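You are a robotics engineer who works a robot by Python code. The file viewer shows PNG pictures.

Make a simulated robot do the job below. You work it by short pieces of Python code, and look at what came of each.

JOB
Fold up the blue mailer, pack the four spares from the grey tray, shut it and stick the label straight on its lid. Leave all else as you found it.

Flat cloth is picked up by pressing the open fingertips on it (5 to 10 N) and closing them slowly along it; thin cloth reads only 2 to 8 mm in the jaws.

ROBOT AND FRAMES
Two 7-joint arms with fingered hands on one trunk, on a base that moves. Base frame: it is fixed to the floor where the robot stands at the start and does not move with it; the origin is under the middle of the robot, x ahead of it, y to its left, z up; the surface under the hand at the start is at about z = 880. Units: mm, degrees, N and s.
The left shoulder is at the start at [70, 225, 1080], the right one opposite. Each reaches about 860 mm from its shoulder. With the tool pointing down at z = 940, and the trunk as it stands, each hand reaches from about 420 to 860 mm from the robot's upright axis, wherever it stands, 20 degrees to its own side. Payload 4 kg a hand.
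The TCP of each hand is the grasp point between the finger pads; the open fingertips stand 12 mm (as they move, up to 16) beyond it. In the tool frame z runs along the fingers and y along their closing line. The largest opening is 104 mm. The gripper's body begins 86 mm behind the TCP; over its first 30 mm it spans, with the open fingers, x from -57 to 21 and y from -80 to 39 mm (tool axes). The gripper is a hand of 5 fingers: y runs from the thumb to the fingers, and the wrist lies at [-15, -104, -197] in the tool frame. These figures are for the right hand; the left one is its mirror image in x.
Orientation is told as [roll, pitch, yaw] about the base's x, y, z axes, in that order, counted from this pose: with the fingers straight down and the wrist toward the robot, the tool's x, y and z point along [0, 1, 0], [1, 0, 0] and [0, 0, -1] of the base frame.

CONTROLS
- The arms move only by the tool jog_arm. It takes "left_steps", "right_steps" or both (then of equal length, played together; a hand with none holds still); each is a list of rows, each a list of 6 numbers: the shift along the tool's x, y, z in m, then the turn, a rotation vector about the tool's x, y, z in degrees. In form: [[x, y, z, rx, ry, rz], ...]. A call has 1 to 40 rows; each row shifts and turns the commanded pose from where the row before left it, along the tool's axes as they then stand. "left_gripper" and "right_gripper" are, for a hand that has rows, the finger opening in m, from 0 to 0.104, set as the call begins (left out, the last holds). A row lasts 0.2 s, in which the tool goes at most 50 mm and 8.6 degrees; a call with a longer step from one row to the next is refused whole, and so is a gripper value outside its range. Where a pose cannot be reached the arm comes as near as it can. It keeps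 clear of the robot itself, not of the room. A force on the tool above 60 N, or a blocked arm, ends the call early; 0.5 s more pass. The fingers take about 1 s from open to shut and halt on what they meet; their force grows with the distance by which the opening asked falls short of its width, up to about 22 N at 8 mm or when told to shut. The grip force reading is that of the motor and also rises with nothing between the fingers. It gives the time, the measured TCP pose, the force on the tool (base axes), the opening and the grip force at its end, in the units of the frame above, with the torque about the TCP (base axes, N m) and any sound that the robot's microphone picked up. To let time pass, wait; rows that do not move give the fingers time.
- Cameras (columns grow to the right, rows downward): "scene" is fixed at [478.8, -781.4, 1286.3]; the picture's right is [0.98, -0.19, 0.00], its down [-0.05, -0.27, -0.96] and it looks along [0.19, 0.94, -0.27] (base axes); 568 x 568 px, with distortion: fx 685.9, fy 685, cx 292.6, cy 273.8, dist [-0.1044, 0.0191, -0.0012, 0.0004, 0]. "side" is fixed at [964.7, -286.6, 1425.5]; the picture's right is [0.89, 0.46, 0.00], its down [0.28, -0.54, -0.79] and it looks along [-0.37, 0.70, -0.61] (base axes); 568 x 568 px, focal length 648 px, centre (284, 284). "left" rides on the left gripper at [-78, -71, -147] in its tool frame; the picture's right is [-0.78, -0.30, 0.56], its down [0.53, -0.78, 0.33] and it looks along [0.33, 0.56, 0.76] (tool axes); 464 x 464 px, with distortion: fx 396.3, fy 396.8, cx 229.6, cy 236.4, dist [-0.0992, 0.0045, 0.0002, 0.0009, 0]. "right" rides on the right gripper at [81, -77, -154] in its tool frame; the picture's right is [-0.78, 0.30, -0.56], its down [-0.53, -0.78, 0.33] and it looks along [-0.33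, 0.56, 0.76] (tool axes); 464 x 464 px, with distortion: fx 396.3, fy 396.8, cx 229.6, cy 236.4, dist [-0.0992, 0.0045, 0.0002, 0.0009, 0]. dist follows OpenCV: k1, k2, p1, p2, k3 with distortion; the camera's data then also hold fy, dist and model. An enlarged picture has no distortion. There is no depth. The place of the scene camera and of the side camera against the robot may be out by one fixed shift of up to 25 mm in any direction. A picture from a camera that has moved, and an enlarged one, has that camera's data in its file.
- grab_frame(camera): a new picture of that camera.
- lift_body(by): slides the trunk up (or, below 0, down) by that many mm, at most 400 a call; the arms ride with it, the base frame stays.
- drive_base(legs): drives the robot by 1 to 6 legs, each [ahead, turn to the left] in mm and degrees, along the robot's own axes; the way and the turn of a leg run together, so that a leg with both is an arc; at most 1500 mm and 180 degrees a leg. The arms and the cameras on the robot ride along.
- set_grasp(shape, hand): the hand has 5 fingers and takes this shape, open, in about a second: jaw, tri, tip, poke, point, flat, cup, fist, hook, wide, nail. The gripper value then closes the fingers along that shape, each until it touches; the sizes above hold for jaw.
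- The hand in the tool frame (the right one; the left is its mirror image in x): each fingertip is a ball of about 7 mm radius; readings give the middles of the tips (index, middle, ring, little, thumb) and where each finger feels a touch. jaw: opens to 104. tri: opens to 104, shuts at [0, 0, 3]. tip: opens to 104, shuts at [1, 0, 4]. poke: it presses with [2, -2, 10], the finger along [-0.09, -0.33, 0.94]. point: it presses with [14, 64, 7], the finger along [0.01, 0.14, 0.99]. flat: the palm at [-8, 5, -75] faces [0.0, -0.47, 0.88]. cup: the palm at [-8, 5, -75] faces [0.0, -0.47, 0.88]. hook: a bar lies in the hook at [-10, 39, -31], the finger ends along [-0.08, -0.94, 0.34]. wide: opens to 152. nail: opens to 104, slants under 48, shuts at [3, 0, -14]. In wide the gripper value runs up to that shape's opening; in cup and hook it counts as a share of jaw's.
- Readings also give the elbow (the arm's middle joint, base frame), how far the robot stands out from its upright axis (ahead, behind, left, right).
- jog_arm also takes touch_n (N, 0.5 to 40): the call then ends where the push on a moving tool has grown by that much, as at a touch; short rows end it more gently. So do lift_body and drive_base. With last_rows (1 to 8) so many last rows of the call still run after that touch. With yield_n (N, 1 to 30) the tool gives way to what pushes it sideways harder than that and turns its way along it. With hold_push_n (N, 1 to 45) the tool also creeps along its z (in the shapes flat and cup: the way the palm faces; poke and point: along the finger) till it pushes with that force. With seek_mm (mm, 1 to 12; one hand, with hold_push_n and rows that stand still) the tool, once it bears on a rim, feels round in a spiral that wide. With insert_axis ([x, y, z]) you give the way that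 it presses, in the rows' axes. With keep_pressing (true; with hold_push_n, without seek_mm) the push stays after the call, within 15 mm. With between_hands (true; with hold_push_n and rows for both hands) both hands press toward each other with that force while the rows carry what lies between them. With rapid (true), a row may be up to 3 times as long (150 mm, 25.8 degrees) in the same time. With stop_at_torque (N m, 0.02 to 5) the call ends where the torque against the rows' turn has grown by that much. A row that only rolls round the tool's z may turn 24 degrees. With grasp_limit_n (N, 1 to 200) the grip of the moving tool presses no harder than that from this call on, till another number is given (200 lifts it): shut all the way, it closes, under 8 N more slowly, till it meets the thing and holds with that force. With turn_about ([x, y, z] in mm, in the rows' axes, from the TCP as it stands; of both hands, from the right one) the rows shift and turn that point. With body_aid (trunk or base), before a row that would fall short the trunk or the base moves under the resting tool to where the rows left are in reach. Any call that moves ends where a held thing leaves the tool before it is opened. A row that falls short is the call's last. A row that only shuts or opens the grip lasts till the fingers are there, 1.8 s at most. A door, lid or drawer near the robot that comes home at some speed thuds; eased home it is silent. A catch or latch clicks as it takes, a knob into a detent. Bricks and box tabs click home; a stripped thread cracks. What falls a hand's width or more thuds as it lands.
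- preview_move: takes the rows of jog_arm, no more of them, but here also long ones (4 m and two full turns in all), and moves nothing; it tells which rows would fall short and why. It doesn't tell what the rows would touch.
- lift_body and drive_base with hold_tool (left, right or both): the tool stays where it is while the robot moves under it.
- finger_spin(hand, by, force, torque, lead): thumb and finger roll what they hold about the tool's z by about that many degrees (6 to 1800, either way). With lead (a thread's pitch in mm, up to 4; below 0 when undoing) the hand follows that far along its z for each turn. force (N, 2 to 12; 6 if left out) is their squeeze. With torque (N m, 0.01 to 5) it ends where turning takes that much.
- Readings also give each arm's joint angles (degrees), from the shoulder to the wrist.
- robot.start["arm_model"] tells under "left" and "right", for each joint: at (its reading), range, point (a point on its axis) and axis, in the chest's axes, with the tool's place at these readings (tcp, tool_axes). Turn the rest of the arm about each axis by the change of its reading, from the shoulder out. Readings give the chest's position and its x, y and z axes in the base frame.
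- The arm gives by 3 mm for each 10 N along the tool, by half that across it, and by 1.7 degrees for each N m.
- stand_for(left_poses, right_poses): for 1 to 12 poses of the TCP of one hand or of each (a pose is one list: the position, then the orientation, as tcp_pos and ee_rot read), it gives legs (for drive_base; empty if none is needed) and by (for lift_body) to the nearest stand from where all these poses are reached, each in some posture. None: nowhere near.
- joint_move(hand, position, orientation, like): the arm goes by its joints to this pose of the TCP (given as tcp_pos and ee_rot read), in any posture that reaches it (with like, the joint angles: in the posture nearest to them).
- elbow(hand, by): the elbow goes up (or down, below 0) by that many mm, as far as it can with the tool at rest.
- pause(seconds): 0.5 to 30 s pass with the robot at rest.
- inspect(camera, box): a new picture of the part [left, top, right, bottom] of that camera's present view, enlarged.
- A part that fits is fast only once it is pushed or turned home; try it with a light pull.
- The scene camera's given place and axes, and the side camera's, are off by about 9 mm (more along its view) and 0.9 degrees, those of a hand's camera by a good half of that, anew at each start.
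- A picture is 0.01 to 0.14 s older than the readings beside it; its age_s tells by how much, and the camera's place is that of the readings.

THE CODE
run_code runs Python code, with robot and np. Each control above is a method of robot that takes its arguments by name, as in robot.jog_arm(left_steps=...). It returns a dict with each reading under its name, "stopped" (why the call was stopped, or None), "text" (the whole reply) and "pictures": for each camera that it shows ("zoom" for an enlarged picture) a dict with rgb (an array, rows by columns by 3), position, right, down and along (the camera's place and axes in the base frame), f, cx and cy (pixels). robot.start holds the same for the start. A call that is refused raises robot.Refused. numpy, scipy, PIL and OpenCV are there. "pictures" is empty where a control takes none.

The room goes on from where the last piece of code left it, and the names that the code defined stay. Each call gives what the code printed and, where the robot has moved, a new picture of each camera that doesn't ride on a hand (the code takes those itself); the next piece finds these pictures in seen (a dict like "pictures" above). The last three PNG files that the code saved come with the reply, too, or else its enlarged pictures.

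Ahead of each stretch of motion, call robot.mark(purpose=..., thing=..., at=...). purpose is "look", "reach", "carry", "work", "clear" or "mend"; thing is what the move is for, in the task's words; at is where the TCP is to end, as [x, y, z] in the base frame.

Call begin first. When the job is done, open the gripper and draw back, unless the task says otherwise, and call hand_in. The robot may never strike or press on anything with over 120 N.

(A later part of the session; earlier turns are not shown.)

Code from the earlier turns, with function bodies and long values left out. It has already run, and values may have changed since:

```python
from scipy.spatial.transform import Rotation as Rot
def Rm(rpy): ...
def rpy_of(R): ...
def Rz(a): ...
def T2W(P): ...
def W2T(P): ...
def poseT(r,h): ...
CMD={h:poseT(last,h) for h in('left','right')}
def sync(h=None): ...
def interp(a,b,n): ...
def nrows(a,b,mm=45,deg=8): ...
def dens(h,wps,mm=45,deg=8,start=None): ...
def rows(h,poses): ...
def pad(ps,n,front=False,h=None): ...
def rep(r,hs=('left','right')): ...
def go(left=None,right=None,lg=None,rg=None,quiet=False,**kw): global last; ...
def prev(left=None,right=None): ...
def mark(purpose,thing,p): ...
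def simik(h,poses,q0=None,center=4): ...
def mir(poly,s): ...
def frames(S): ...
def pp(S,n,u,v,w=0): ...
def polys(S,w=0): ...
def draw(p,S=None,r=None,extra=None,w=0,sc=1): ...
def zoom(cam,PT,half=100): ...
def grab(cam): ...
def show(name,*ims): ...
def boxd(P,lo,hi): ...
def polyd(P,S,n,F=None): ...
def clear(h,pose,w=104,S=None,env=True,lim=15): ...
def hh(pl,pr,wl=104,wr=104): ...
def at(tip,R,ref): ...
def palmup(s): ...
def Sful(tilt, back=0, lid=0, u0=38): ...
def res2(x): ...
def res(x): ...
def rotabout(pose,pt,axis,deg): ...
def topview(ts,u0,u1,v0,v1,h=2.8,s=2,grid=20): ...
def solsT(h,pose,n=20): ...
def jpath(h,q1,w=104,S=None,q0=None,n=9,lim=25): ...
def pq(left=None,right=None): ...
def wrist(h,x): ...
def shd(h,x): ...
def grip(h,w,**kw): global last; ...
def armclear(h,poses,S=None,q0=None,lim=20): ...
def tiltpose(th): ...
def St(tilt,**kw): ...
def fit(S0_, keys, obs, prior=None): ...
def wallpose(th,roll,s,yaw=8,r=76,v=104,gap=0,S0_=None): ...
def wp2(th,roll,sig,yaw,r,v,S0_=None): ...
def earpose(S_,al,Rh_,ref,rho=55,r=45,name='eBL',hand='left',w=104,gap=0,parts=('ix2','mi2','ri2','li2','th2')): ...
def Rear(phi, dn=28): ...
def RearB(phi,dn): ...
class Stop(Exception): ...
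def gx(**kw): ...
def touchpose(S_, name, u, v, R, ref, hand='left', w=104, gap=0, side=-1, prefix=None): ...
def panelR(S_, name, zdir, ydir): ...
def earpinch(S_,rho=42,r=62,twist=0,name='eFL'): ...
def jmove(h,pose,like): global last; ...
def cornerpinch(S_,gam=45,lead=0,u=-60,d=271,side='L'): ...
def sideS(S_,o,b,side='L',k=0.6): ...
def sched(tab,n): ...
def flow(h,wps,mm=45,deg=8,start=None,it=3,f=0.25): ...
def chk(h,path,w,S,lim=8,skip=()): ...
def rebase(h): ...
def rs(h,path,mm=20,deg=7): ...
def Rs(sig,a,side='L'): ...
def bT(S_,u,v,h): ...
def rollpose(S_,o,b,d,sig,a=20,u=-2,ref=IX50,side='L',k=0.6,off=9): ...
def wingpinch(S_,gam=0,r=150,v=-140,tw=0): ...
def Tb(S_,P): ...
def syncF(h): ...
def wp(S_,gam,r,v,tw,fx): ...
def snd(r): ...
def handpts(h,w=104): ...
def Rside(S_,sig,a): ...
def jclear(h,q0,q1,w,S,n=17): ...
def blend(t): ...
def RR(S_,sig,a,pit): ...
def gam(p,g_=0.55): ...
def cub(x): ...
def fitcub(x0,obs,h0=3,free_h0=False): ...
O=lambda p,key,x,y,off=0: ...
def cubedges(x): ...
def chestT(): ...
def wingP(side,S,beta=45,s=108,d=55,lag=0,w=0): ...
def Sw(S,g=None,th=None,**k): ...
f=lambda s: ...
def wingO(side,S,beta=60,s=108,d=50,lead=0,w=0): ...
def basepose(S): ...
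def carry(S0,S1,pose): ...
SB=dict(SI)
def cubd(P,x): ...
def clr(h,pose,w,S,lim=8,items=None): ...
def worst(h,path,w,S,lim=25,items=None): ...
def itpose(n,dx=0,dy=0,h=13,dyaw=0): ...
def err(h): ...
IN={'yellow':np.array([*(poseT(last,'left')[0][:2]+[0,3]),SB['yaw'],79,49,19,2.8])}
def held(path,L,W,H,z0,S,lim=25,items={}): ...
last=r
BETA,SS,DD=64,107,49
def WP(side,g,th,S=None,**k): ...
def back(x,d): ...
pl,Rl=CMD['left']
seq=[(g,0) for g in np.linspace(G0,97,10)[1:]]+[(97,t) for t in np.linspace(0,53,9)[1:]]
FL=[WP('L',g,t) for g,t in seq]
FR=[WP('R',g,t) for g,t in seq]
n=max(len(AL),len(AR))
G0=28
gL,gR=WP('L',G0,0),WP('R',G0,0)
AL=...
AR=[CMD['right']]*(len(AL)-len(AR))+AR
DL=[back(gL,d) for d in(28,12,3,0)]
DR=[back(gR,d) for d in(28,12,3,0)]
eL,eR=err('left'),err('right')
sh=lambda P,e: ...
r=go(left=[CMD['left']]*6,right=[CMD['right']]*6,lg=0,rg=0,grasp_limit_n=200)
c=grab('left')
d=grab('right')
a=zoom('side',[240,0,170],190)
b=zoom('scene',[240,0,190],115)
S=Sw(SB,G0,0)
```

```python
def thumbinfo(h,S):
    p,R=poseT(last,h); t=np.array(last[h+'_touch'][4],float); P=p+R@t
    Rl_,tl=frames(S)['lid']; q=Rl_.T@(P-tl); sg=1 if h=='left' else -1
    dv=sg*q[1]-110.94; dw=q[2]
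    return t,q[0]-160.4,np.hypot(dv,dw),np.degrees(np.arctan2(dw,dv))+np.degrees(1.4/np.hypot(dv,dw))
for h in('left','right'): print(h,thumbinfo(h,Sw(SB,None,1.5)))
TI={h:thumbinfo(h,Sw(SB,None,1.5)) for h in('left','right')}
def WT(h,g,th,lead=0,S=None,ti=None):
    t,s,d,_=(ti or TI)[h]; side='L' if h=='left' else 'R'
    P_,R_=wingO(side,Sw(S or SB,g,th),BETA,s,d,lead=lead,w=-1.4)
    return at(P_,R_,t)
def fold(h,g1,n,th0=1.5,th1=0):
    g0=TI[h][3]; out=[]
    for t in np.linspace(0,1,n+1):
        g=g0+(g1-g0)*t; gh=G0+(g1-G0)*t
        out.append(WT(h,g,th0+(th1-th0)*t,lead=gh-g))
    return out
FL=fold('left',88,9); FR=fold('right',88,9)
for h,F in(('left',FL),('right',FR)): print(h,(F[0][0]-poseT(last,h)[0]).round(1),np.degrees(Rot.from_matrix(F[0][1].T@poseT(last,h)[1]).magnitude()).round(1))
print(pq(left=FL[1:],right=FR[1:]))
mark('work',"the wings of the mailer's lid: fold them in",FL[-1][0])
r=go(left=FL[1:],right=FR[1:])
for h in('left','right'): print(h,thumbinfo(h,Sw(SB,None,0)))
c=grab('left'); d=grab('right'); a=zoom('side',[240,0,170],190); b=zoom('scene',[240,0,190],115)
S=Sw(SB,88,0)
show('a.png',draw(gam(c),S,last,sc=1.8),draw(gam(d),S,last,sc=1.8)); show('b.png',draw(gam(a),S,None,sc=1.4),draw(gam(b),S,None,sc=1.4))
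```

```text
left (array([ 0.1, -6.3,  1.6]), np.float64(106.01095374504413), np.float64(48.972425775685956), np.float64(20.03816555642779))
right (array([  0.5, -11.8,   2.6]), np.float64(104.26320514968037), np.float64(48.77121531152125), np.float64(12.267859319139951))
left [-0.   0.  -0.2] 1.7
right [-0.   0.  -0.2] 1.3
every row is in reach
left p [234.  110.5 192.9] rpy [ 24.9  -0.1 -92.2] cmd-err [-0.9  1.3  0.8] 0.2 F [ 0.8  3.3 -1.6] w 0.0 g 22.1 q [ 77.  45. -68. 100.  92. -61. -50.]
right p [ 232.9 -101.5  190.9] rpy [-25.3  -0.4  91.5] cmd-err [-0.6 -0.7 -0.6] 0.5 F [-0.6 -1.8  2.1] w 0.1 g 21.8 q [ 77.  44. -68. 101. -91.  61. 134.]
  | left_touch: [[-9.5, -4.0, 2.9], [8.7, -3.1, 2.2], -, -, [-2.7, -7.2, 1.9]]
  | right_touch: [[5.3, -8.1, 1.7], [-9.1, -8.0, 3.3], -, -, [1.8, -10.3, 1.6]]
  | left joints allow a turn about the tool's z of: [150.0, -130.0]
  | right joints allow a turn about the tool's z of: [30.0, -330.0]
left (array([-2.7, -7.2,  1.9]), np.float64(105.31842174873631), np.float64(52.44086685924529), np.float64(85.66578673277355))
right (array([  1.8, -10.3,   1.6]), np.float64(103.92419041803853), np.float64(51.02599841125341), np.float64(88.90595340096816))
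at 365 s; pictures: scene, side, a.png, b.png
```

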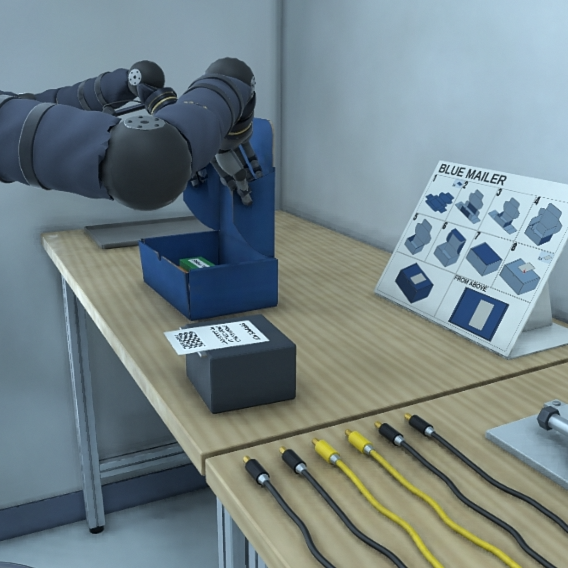

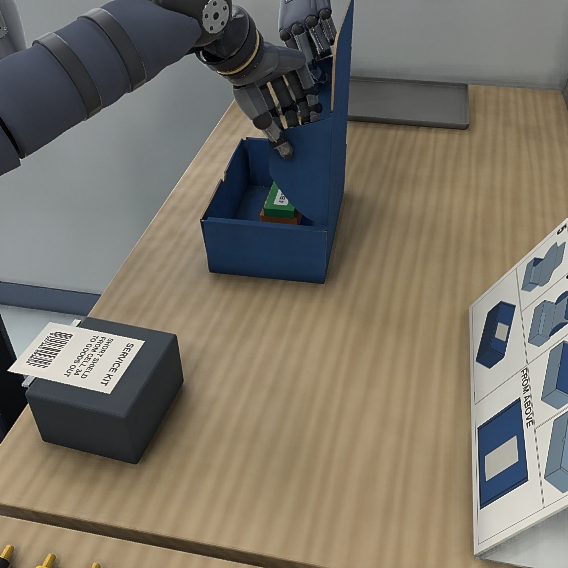

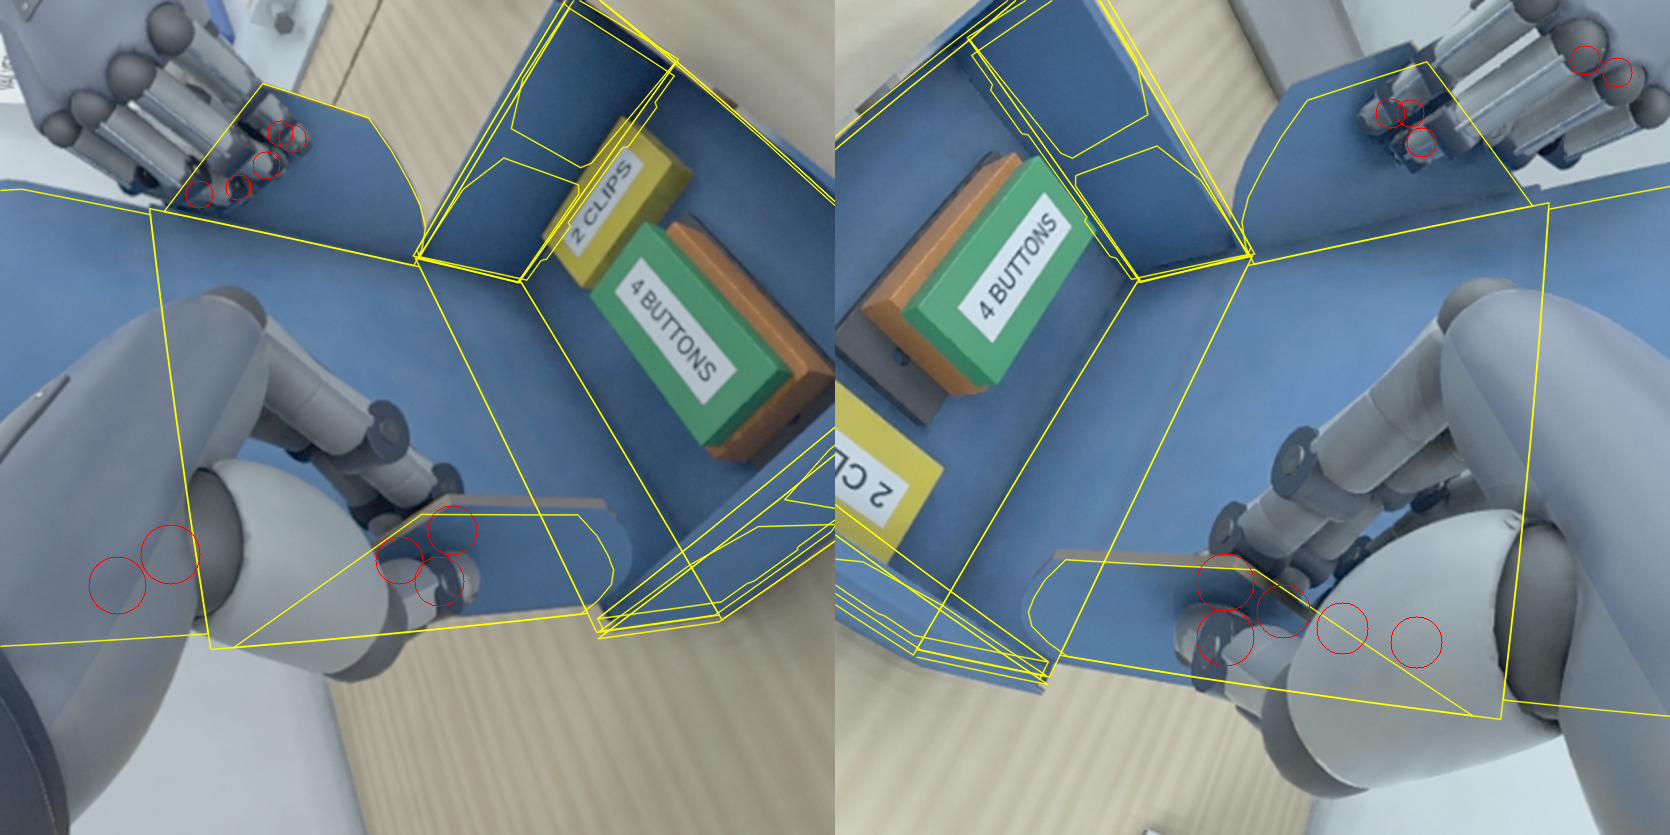

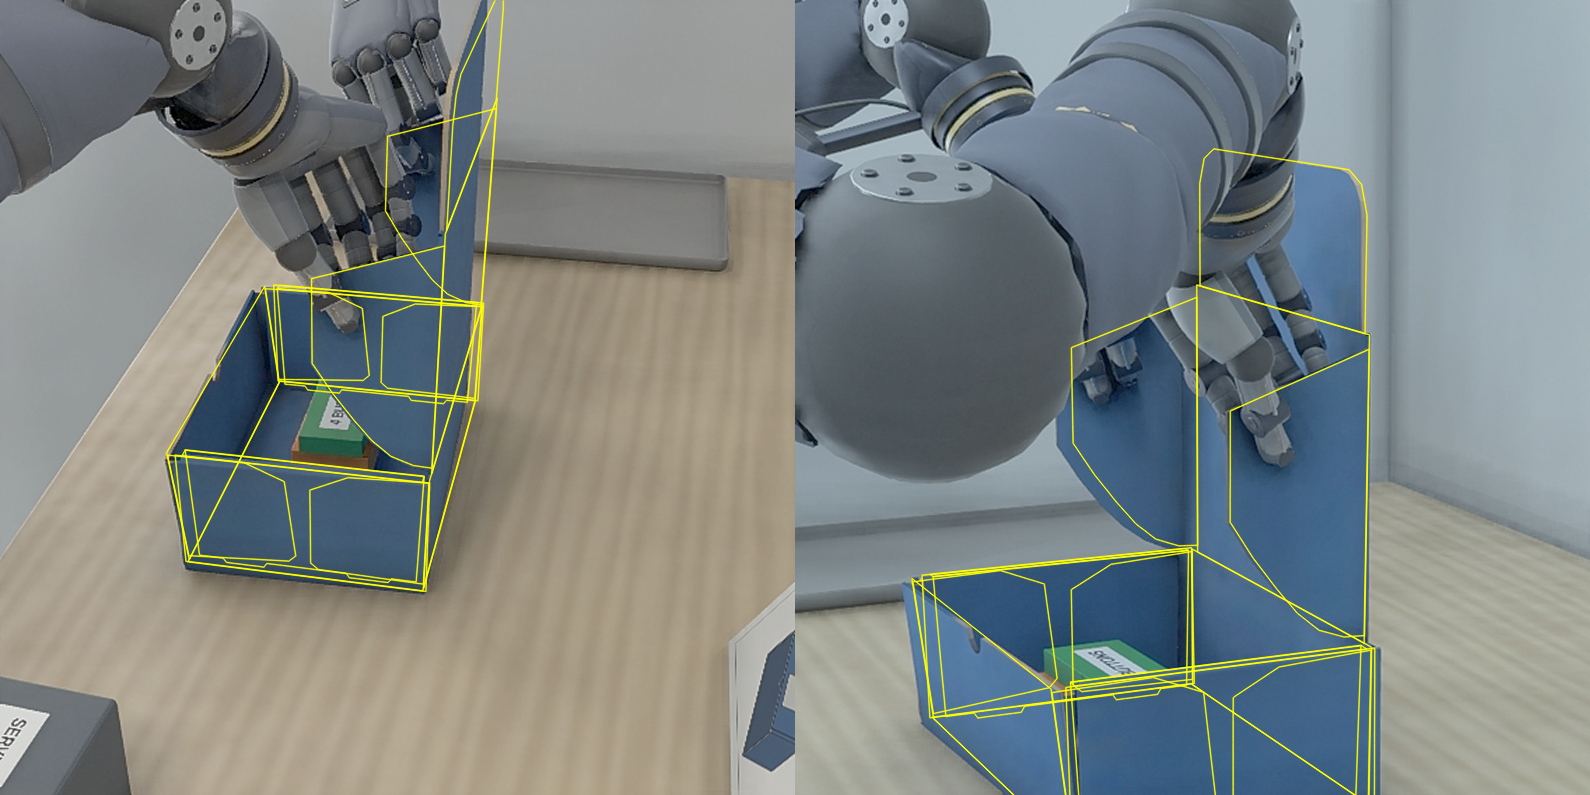

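```python
a=zoom('side',[220,0,110],120); b=zoom('scene',[220,0,140],85)
k=1.4
a0=zoom('side',[240,0,170],190); b0=zoom('scene',[240,0,190],115)
obs=[(a0,'outR',-79.9,-121.9,186/k,570/k),(a0,'outR',79.9,-121.9,425/k,592/k),(a0,'front',-160.9,-119.4,166/k,457/k),(a0,'front',-160.9,119.4,252/k,293/k),
 (b0,'front',-160.9,119.4,(904-795)/k,583/k),(b0,'front',-78.5,119.4,(922-795)/k,724/k),(b0,'lid',313.9,-110.9,(1369-795)/k,335/k),(b0,'wL',228,184.4,(1057-795)/k,443/k),(b0,'wR',228,-184.4,(1229-795)/k,521/k),(b0,'wR',281.3,-184.4,(1227-795)/k,410/k),(b0,'outR',79.9,-204.5,(1380-795)/k,648/k)]
SJ=fit(Sw(SB,88,0),['u','v','yaw','lid','wL','wR','front'],obs)
for h in('left','right'): print(h,thumbinfo(h,SJ))
show('b.png',draw(gam(a),SJ,None,sc=1.6),draw(gam(b),SJ,None,sc=1.6)); show('a.png',draw(gam(c),SJ,last,sc=1.8),draw(gam(d),SJ,last,sc=1.8))
```

```text
{'u': 198.7, 'v': -3.7, 'yaw': 2.0, 'lid': 0.2, 'wL': 80.6, 'wR': 94.1, 'front': 85.1} res 2.2
left (array([-2.7, -7.2,  1.9]), np.float64(105.63220102548055), np.float64(43.7361352060795), np.float64(79.63779447478095))
right (array([  1.8, -10.3,   1.6]), np.float64(104.1000253471407), np.float64(51.25367321279181), np.float64(93.42440542540518))
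at 365 s; pictures: b.png, a.png
```

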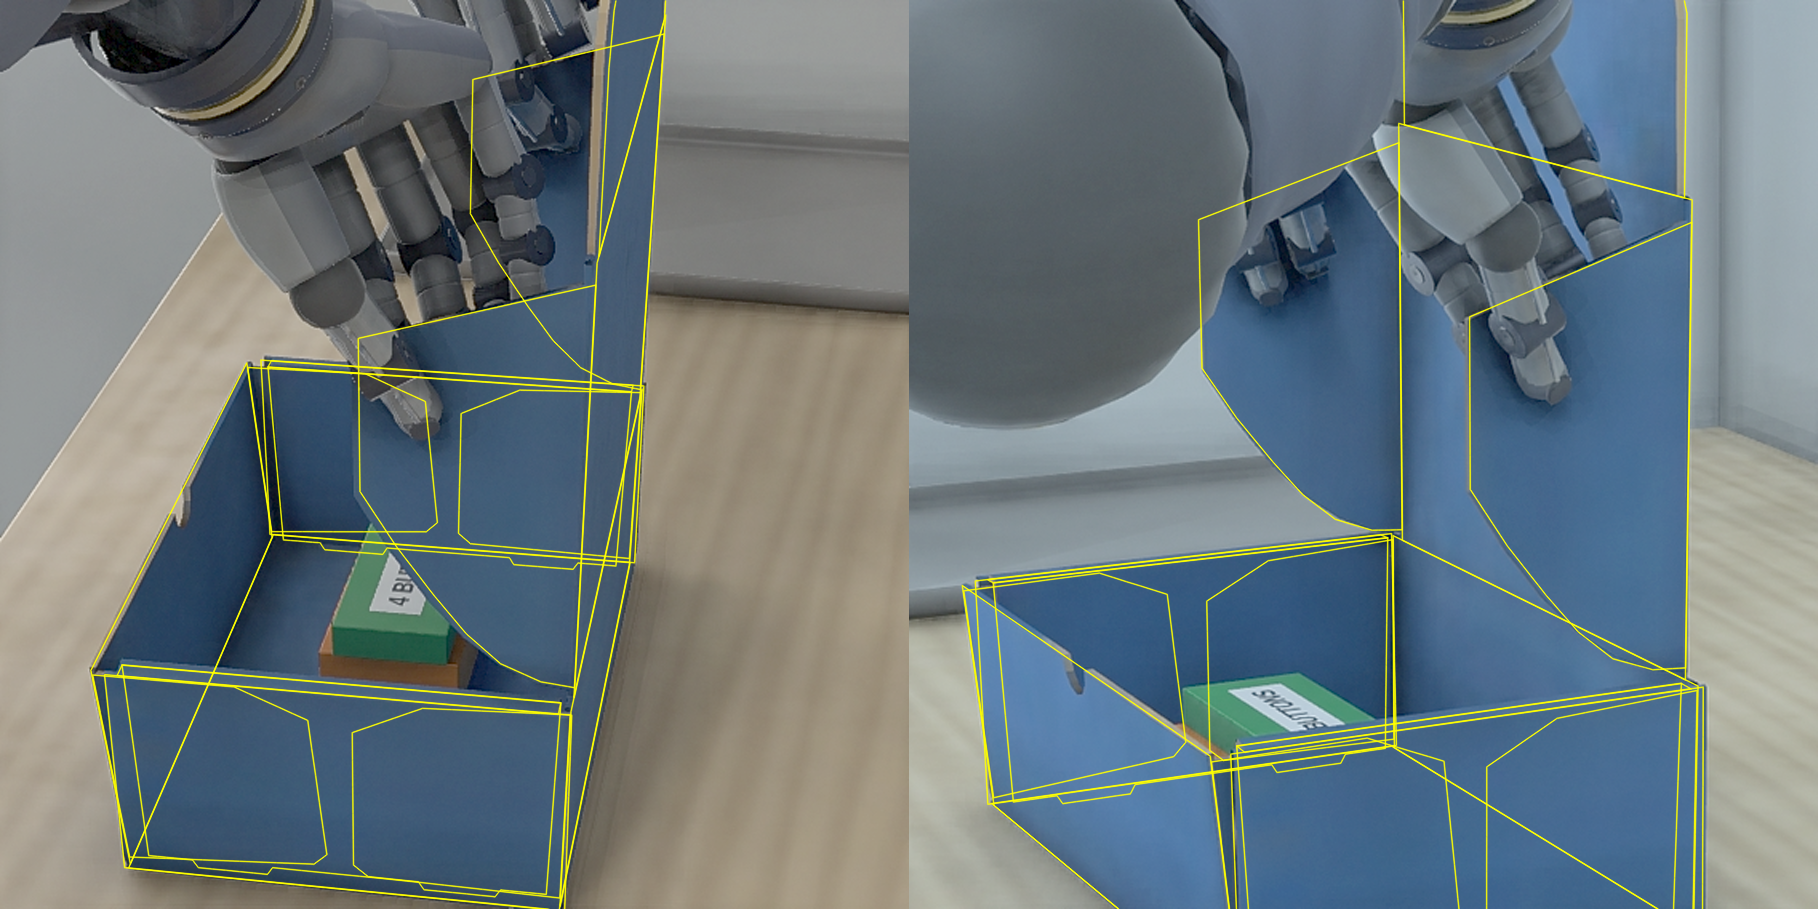

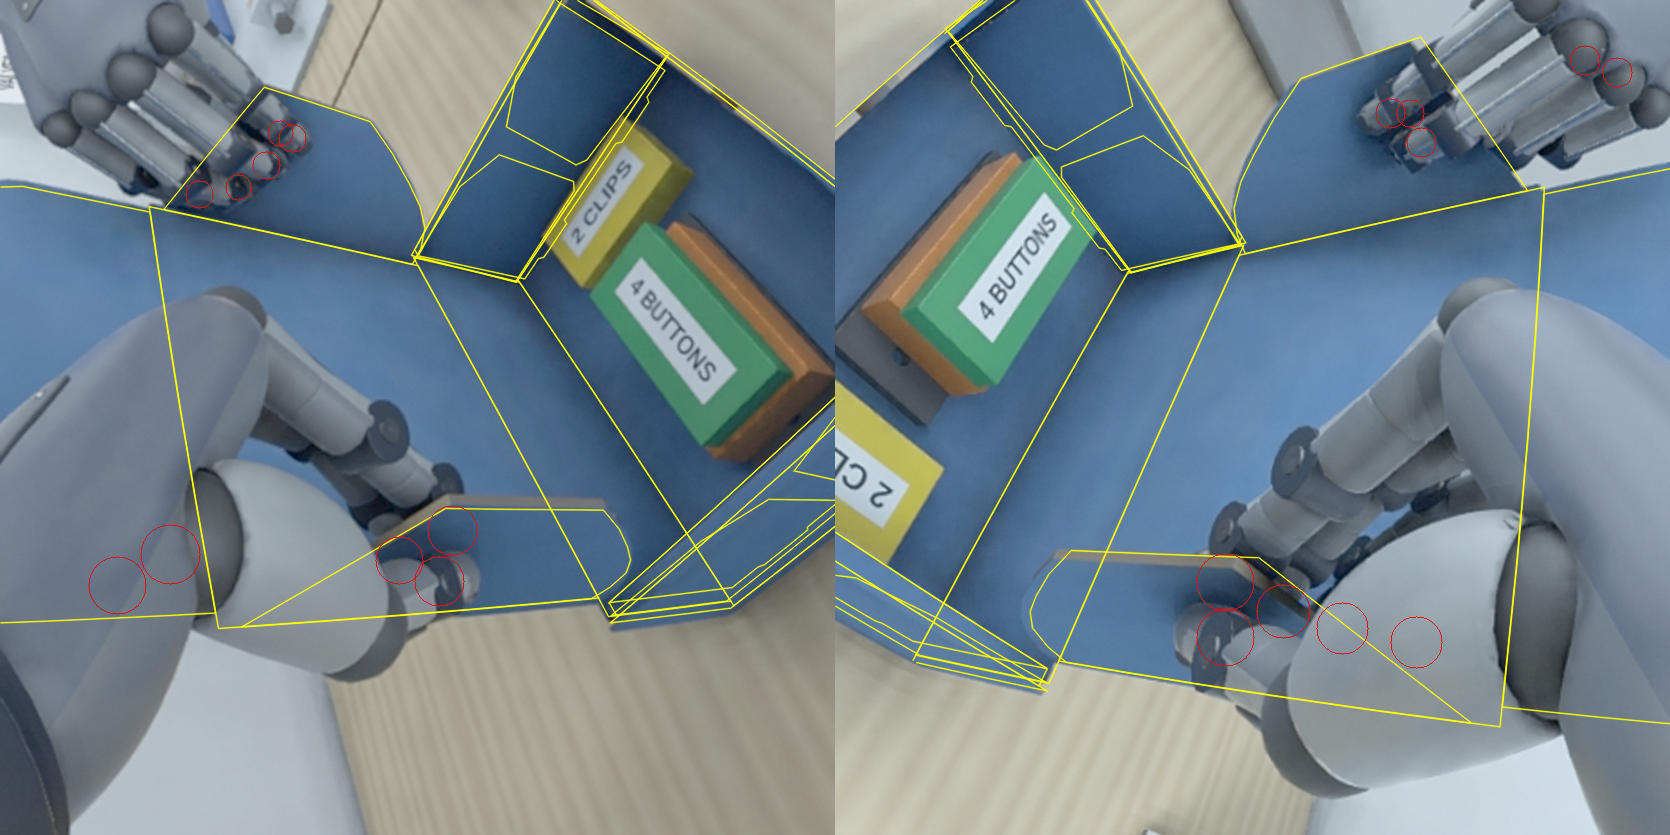

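```python
TI={h:thumbinfo(h,SJ) for h in('left','right')}
def handlead(h,g,th,S):
    side='L' if h=='left' else 'R'; R_=wingO(side,Sw(S,g,th),BETA,100,50)[1]; es=frames(Sw(S,g,th))['lid'][0][:,0]
    rv=Rot.from_matrix(CMD[h][1]@R_.T).as_rotvec(degrees=True); return float(rv@es)*(1 if h=='left' else -1)
lL,lR=handlead('left',TI['left'][3],0.2,SJ),handlead('right',TI['right'][3],0.2,SJ); print(lL,lR)
x0L=WT('left',TI['left'][3],0.2,lL,SJ); x0R=WT('right',TI['right'][3],0.2,lR,SJ)
oL=CMD['left'][0]-x0L[0]; oR=CMD['right'][0]-x0R[0]; print(oL,oR)
FL=[];FR=[]
for t in np.linspace(0,1,5)[1:]:
    x=WT('left',TI['left'][3]+(96-TI['left'][3])*min(1,t*1.3),0.2+12*t*t,lL+(12-lL)*t,SJ); FL.append((x[0]+oL+[0,0,-3*min(1,2*t)],x[1]))
    x=WT('right',TI['right'][3],0.2+12*t*t,lR,SJ); FR.append((x[0]+oR+[0,0,-0.3*t],x[1]))
print(pq(left=FL,right=FR))
mark('work',"the mailer's lid: lower it with the wings inside the side walls",FL[-1][0])
r=go(left=FL,right=FR)
S=Sw(SJ,None,12.2,wL=96)
for h in('left','right'): print(h,thumbinfo(h,S))
c=grab('left'); d=grab('right'); a=zoom('side',[220,0,110],120); b=zoom('scene',[220,0,140],85)
show('a.png',draw(gam(c),S,last,sc=1.8),draw(gam(d),S,last,sc=1.8)); show('b.png',draw(gam(a),S,None,sc=1.6),draw(gam(b),S,None,sc=1.6))
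```

```text
5.949234439529384 -3.011437430505748
[ 0.9 -1.3 -0.8] [0.6 0.7 0.7]
every row is in reach
left p [215.8  96.5 180.5] rpy [ 36.5  -3.6 -70.3] cmd-err [ 0.5 -0.5  1.8] 0.2 F [-1.3  1.6  2.9] w 0.0 g 22.4 q [ 73.  47. -73. 120.  48. -58.  -4.]
right p [ 211.6 -101.6  177.6] rpy [-37.4  -0.4  91.4] cmd-err [-0.7 -0.1 -1.1] 0.5 F [-1.5 -2.6  3. ] w 0.1 g 21.4 q [  72.   50.  -69.  114. -107.   50.  140.]
  | left_touch: [[-8.8, -5.3, 3.0], [8.2, -2.7, 2.5], -, -, [-0.8, -7.6, 2.5]]
  | right_touch: [[4.4, -8.8, 3.0], [-9.2, -7.9, 2.7], -, -, [1.7, -10.8, 1.4]]
  | left joints allow a turn about the tool's z of: [200.0, -140.0]
  | right joints allow a turn about the tool's z of: [50.0, -270.0]
left (array([-0.8, -7.6,  2.5]), np.float64(103.65685205051787), np.float64(41.15531120316795), np.float64(97.61384273923566))
right (array([  1.7, -10.8,   1.4]), np.float64(103.537729223274), np.float64(51.51696203252033), np.float64(93.57733033692249))
at 367 s; pictures: scene, side, a.png, b.png
```

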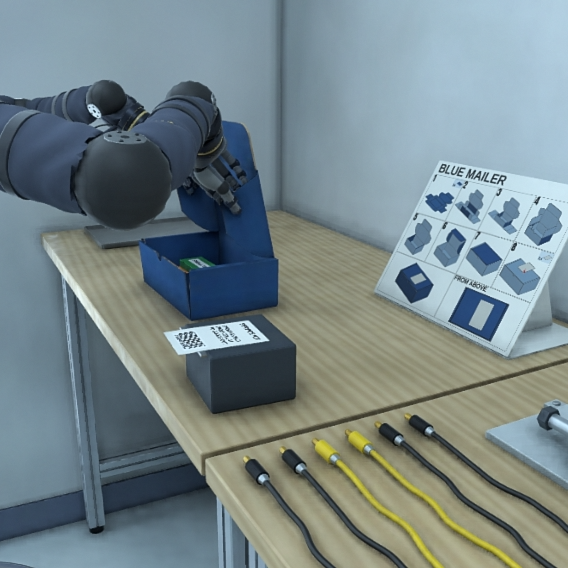

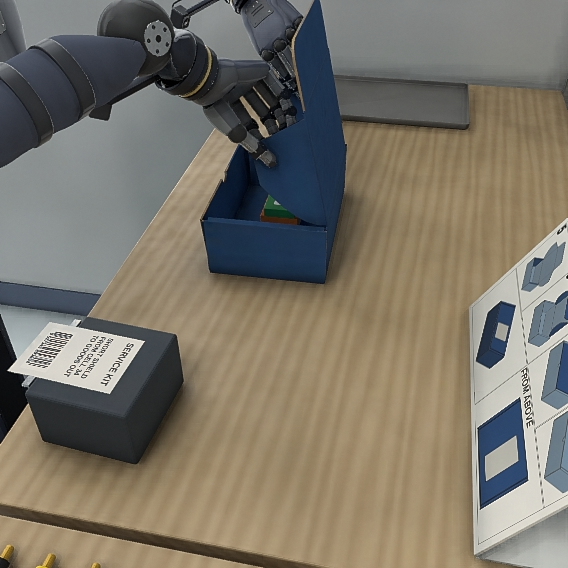

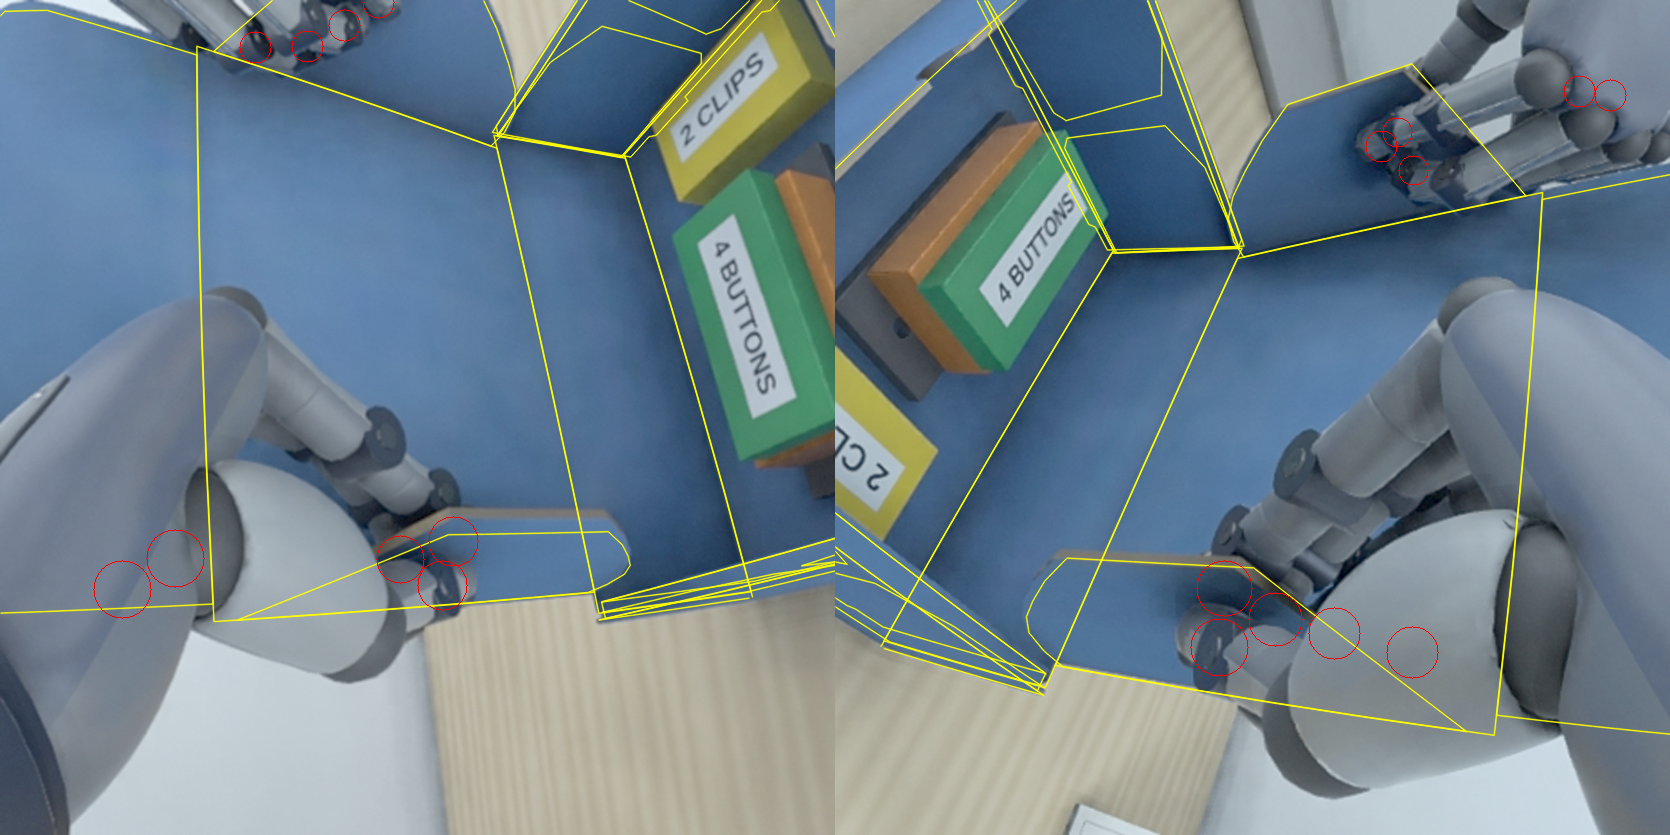

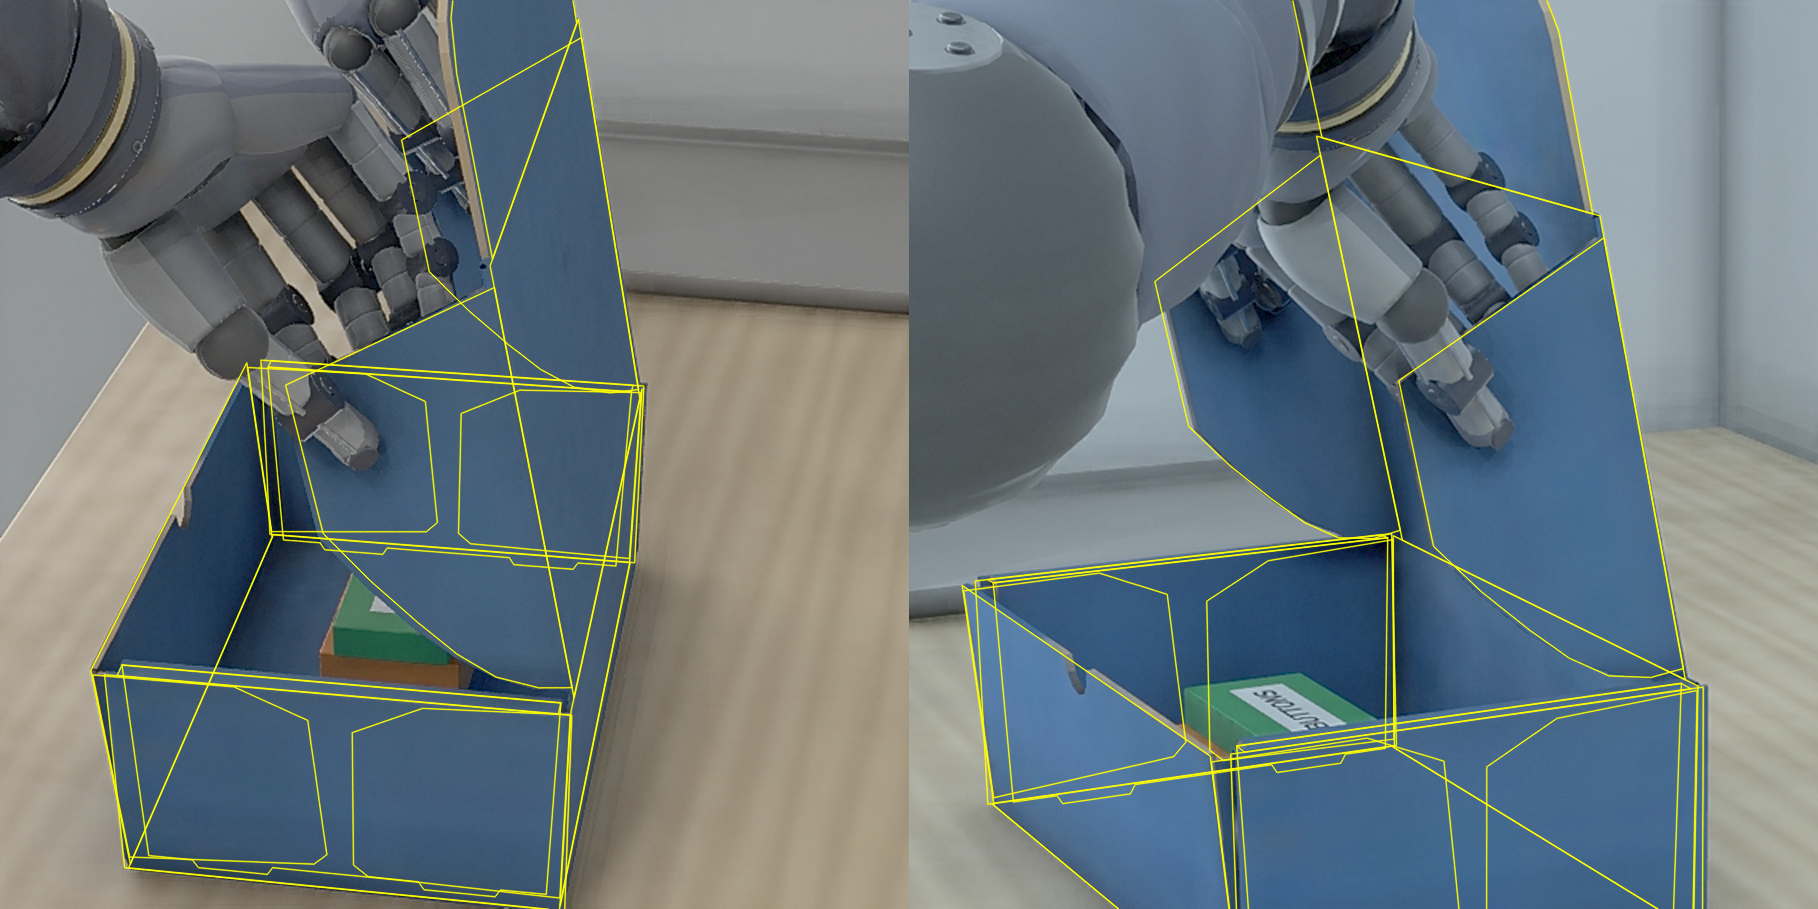

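```python
def hinge(S): 
    F=frames(S)['lid']; return F[0]@[160.39,0,0]+F[1], Rz(S['yaw'])@[0,-1,0]
hp_,ha_=hinge(SJ); print(hp_,ha_)
xL,xR=CMD['left'],CMD['right']
ths=np.linspace(12.2,52,8)[1:]
FL=[rotabout(xL,hp_,ha_,t-12.2) for t in ths]; FR=[rotabout(xR,hp_,ha_,t-12.2) for t in ths]
for t,x,y in list(zip(ths,FL,FR))[2::2]:
    S=Sw(SJ,None,t,wL=97)
    print(round(t),{k_:v for k_,v in clr('left',x,4,S,lim=16,items=IN).items() if k_!='wL'},{k_:v for k_,v in clr('right',y,4,S,lim=16,items=IN).items() if k_!='wR'},shd('left',x),shd('right',y))
simik('left',FL); simik('right',FR); print(pq(left=FL,right=FR))
r=go(left=FL[:4],right=FR[:4]); print(snd(r),W2T(r['right_elbow']).round(),W2T(r['left_elbow']).round())
S=Sw(SJ,None,ths[3],wL=97)
for h in('left','right'): print(h,thumbinfo(h,S))
c=grab('left'); d=grab('right'); a=zoom('side',[220,0,110],120); b=zoom('scene',[220,0,140],85)
show('a.png',draw(gam(c),None,last,sc=1.8),draw(gam(d),None,last,sc=1.8)); show('b.png',draw(gam(a),S,None,sc=1.6),draw(gam(b),S,None,sc=1.6))
```

```text
[278.1  -0.9  83.8] [ 0. -1.  0.]
29 {'lid': (-4, 'li2'), 'flap': (0, 'li1')} {'lid': (8, 'li2'), 'flap': (13, 'li1')} 302 323
41 {'lid': (-4, 'li2'), 'flap': (0, 'li1')} {'lid': (8, 'li2'), 'flap': (13, 'li1')} 294 307
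52 {'lid': (-4, 'li2'), 'flap': (0, 'li1')} {'lid': (8, 'li2'), 'flap': (13, 'li1')} 312 316
left ik maxerr 0.0 min margin 11 end q [ 37.  50. -76. 129. -40. -50.  19.] min elbow h 175
right ik maxerr 0.0 min margin 13 end q [   1.   31.  -23.  128. -148.   33.   97.] min elbow h 68
every row is in reach
left p [182.7  96.3 149.7] rpy [ 58.8 -10.1 -73.1] cmd-err [-0.5  0.4  1.3] 0.3 F [-1.1  0.8  2.8] w 0.0 g 22.4 q [ 55.  51. -76. 133.   0. -55.   9.]
right p [ 181.5 -102.1  144.1] rpy [-60.1  -0.3  91.6] cmd-err [ 0.5  0.6 -0.4] 0.2 F [-0.4 -2.7  1.1] w 0.1 g 22.6 q [  50.   56.  -65.  129. -151.   38.  151.]
  | left_touch: [[-7.6, -4.5, 3.5], [8.1, -1.8, 2.9], -, -, [-1.3, -6.9, 2.3]]
  | right_touch: [[4.2, -7.8, 1.6], [-9.5, -8.3, 3.4], -, -, [0.5, -11.1, 1.8]]
  | left joints allow a turn about the tool's z of: [250.0, -140.0]
  | right joints allow a turn about the tool's z of: [60.0, -220.0]
[] [-118. -490.  227.] [-89. 470. 233.]
left (array([-1.3, -6.9,  2.3]), np.float64(103.30817492375283), np.float64(41.90405772305289), np.float64(97.31250365117828))
right (array([  0.5, -11.1,   1.8]), np.float64(104.0690339523317), np.float64(49.181849565698464), np.float64(94.084855063753))
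at 368 s; pictures: scene, side, a.png, b.png
```

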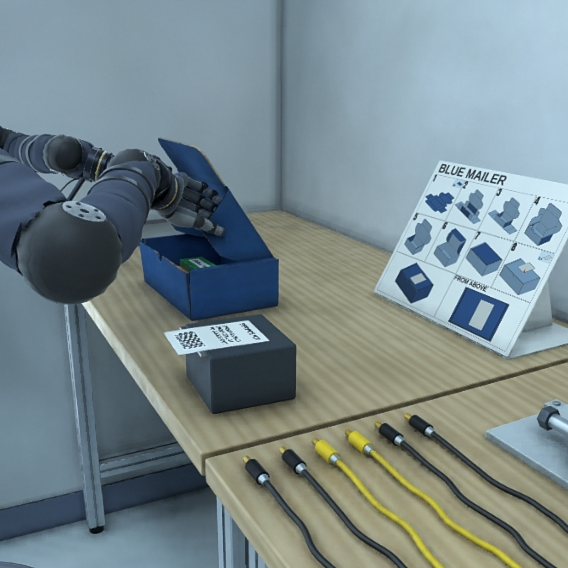

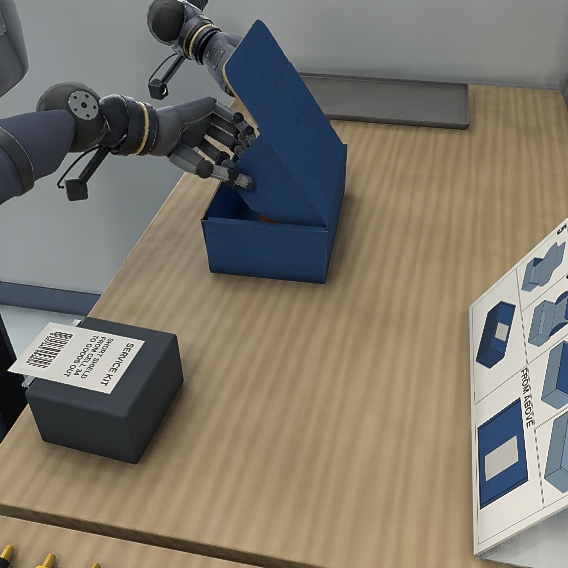

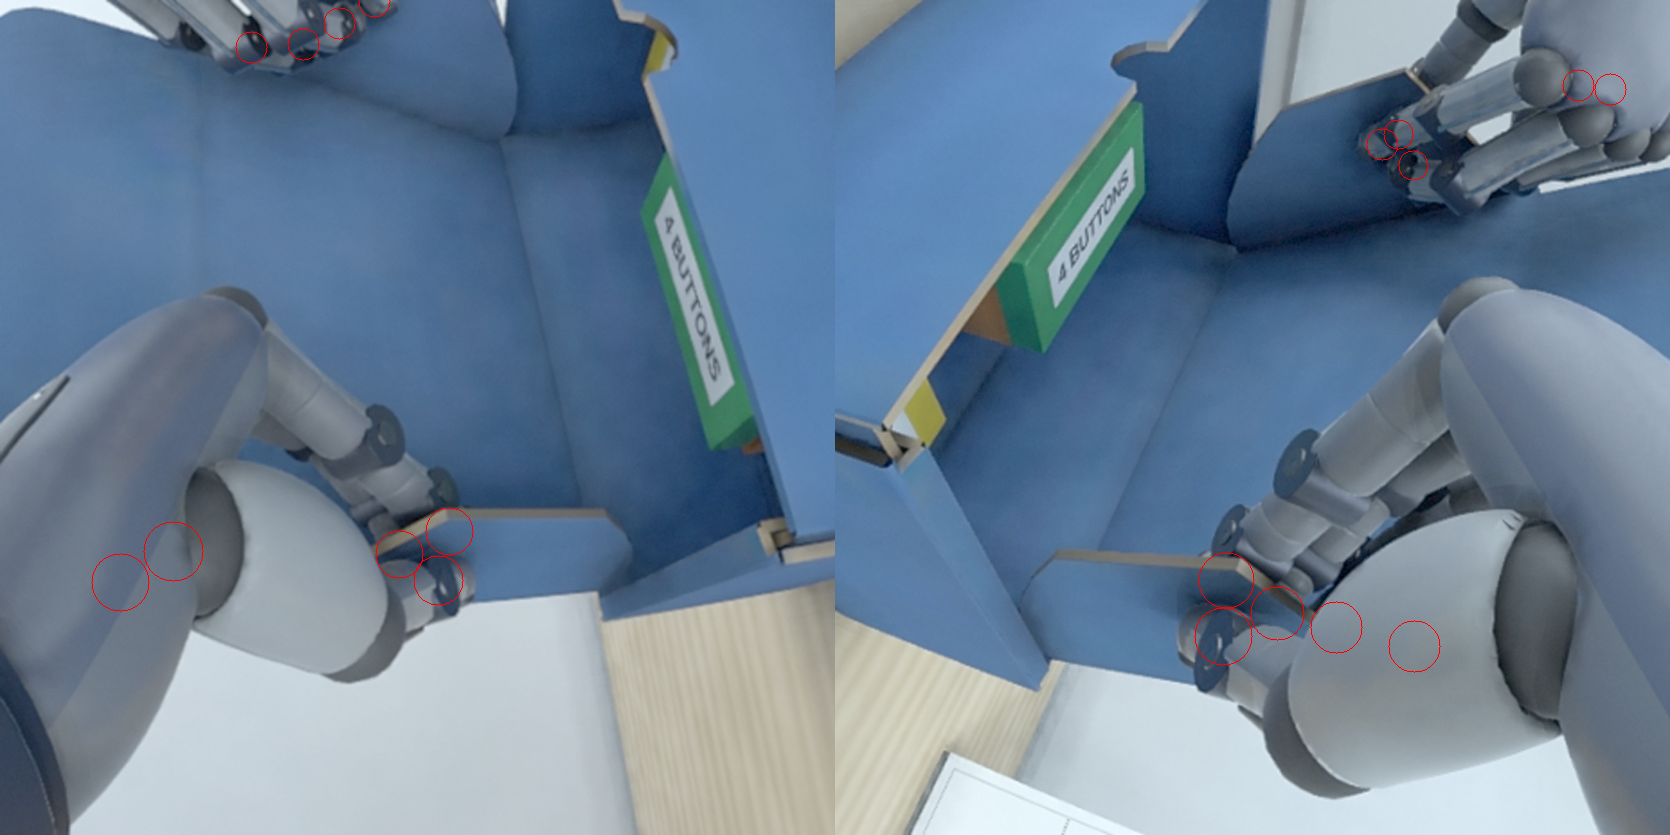

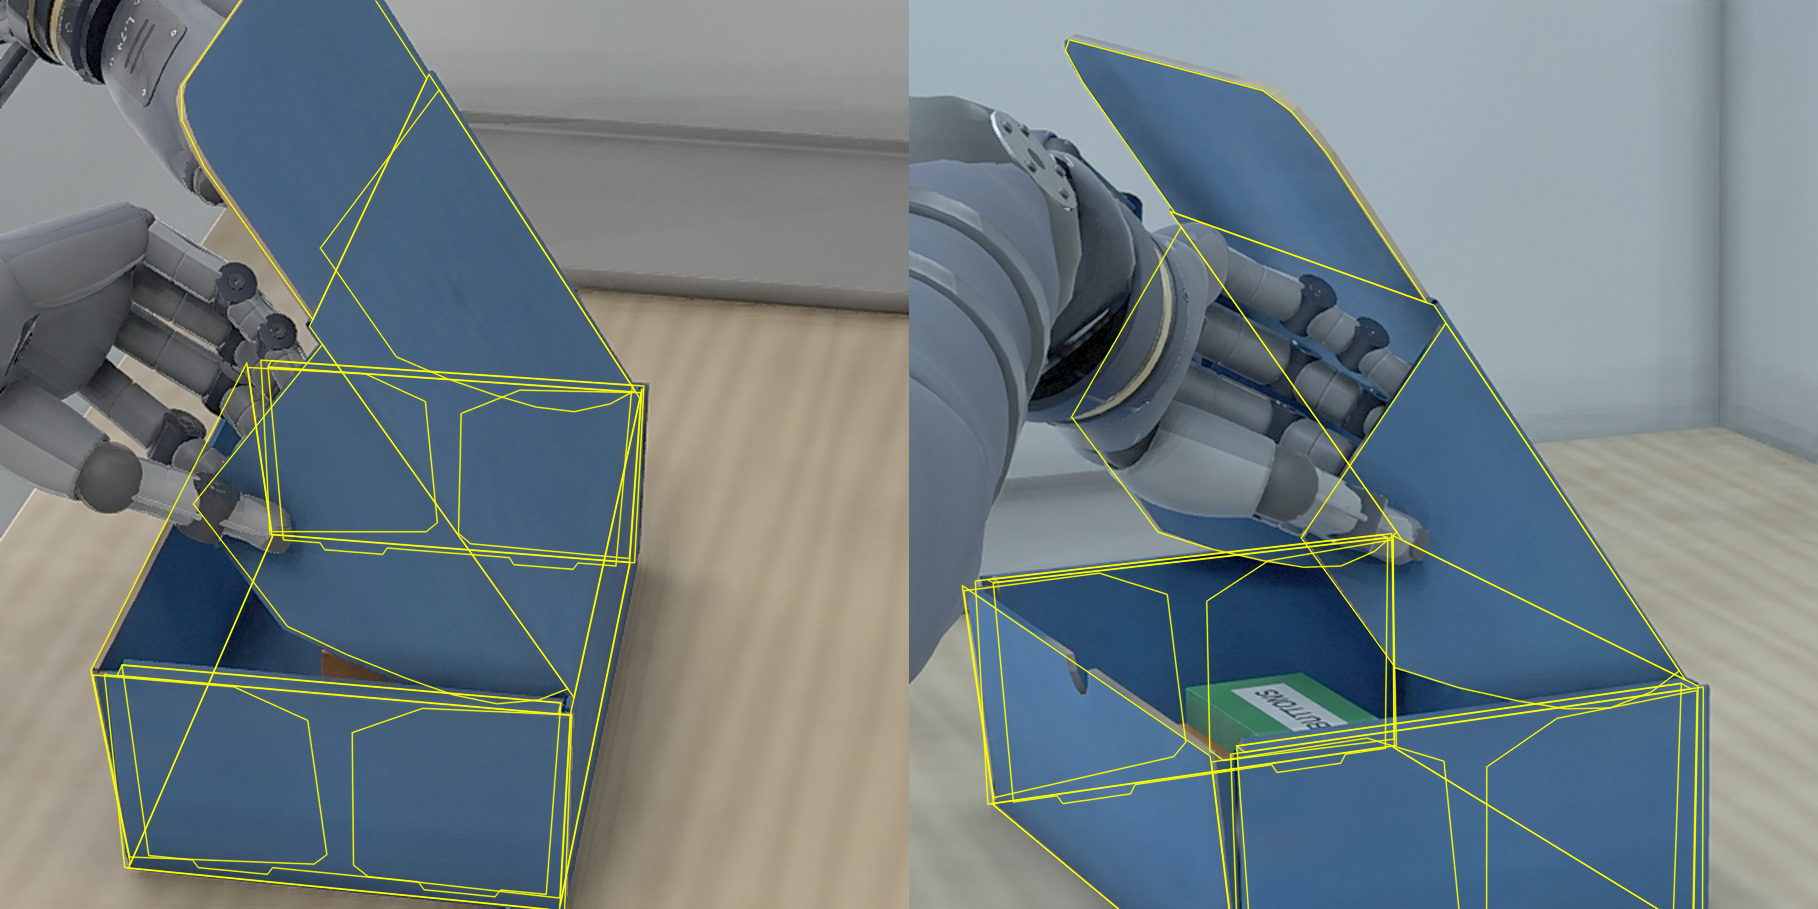

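```python
r=gx(left=FL[4:],right=FR[4:]); print(snd(r),W2T(r['right_elbow']).round(),W2T(r['left_elbow']).round())
S=Sw(SJ,None,52,wL=97)
for h in('left','right'): print(h,thumbinfo(h,S))
c=grab('left'); d=grab('right'); a=zoom('side',[190,0,130],130); b=zoom('scene',[190,0,140],95)
show('a.png',draw(gam(c),None,last,sc=1.5),draw(gam(d),None,last,sc=1.5)); show('b.png',draw(gam(a),S,None,sc=1.5),draw(gam(b),S,None,sc=1.5))
```

```text
left p [168.1  96.4 119.2] rpy [ 75.3 -14.1 -76.5] cmd-err [-0.2  0.9  0.5] 0.4 F [-1.  1.  1.] w 0.0 g 22.3 q [ 38.  50. -77. 130. -40. -50.  20.]
right p [ 167.5 -101.9  109.6] rpy [-77.2  -0.3  91.7] cmd-err [-0.2  1.2 -2.8] 0.2 F [-1.3 -1.7  0.8] w 0.1 g 22.0 q [   8.   42.  -34.  128. -164.   27.  122.]
  | left_touch: [[-8.0, -4.9, 3.7], [8.5, -2.9, 3.4], -, -, [-3.3, -7.1, 1.0]]
  | right_touch: [[5.8, -8.1, 1.5], [-11.7, -7.7, 1.8], -, -, [0.8, -11.1, 2.6]]
  | left joints allow a turn about the tool's z of: [210.0, -170.0]
  | right joints allow a turn about the tool's z of: [100.0, -180.0]
[] [-223. -437.  104.] [-129.  466.  177.]
left (array([-3.3, -7.1,  1. ]), np.float64(102.64346117774531), np.float64(44.28146741737815), np.float64(96.90943156948728))
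right (array([  0.8, -11.1,   2.6]), np.float64(102.23687630087701), np.float64(51.494556775961584), np.float64(94.56129978005647))
at 369 s; pictures: scene, side, a.png, b.png
```

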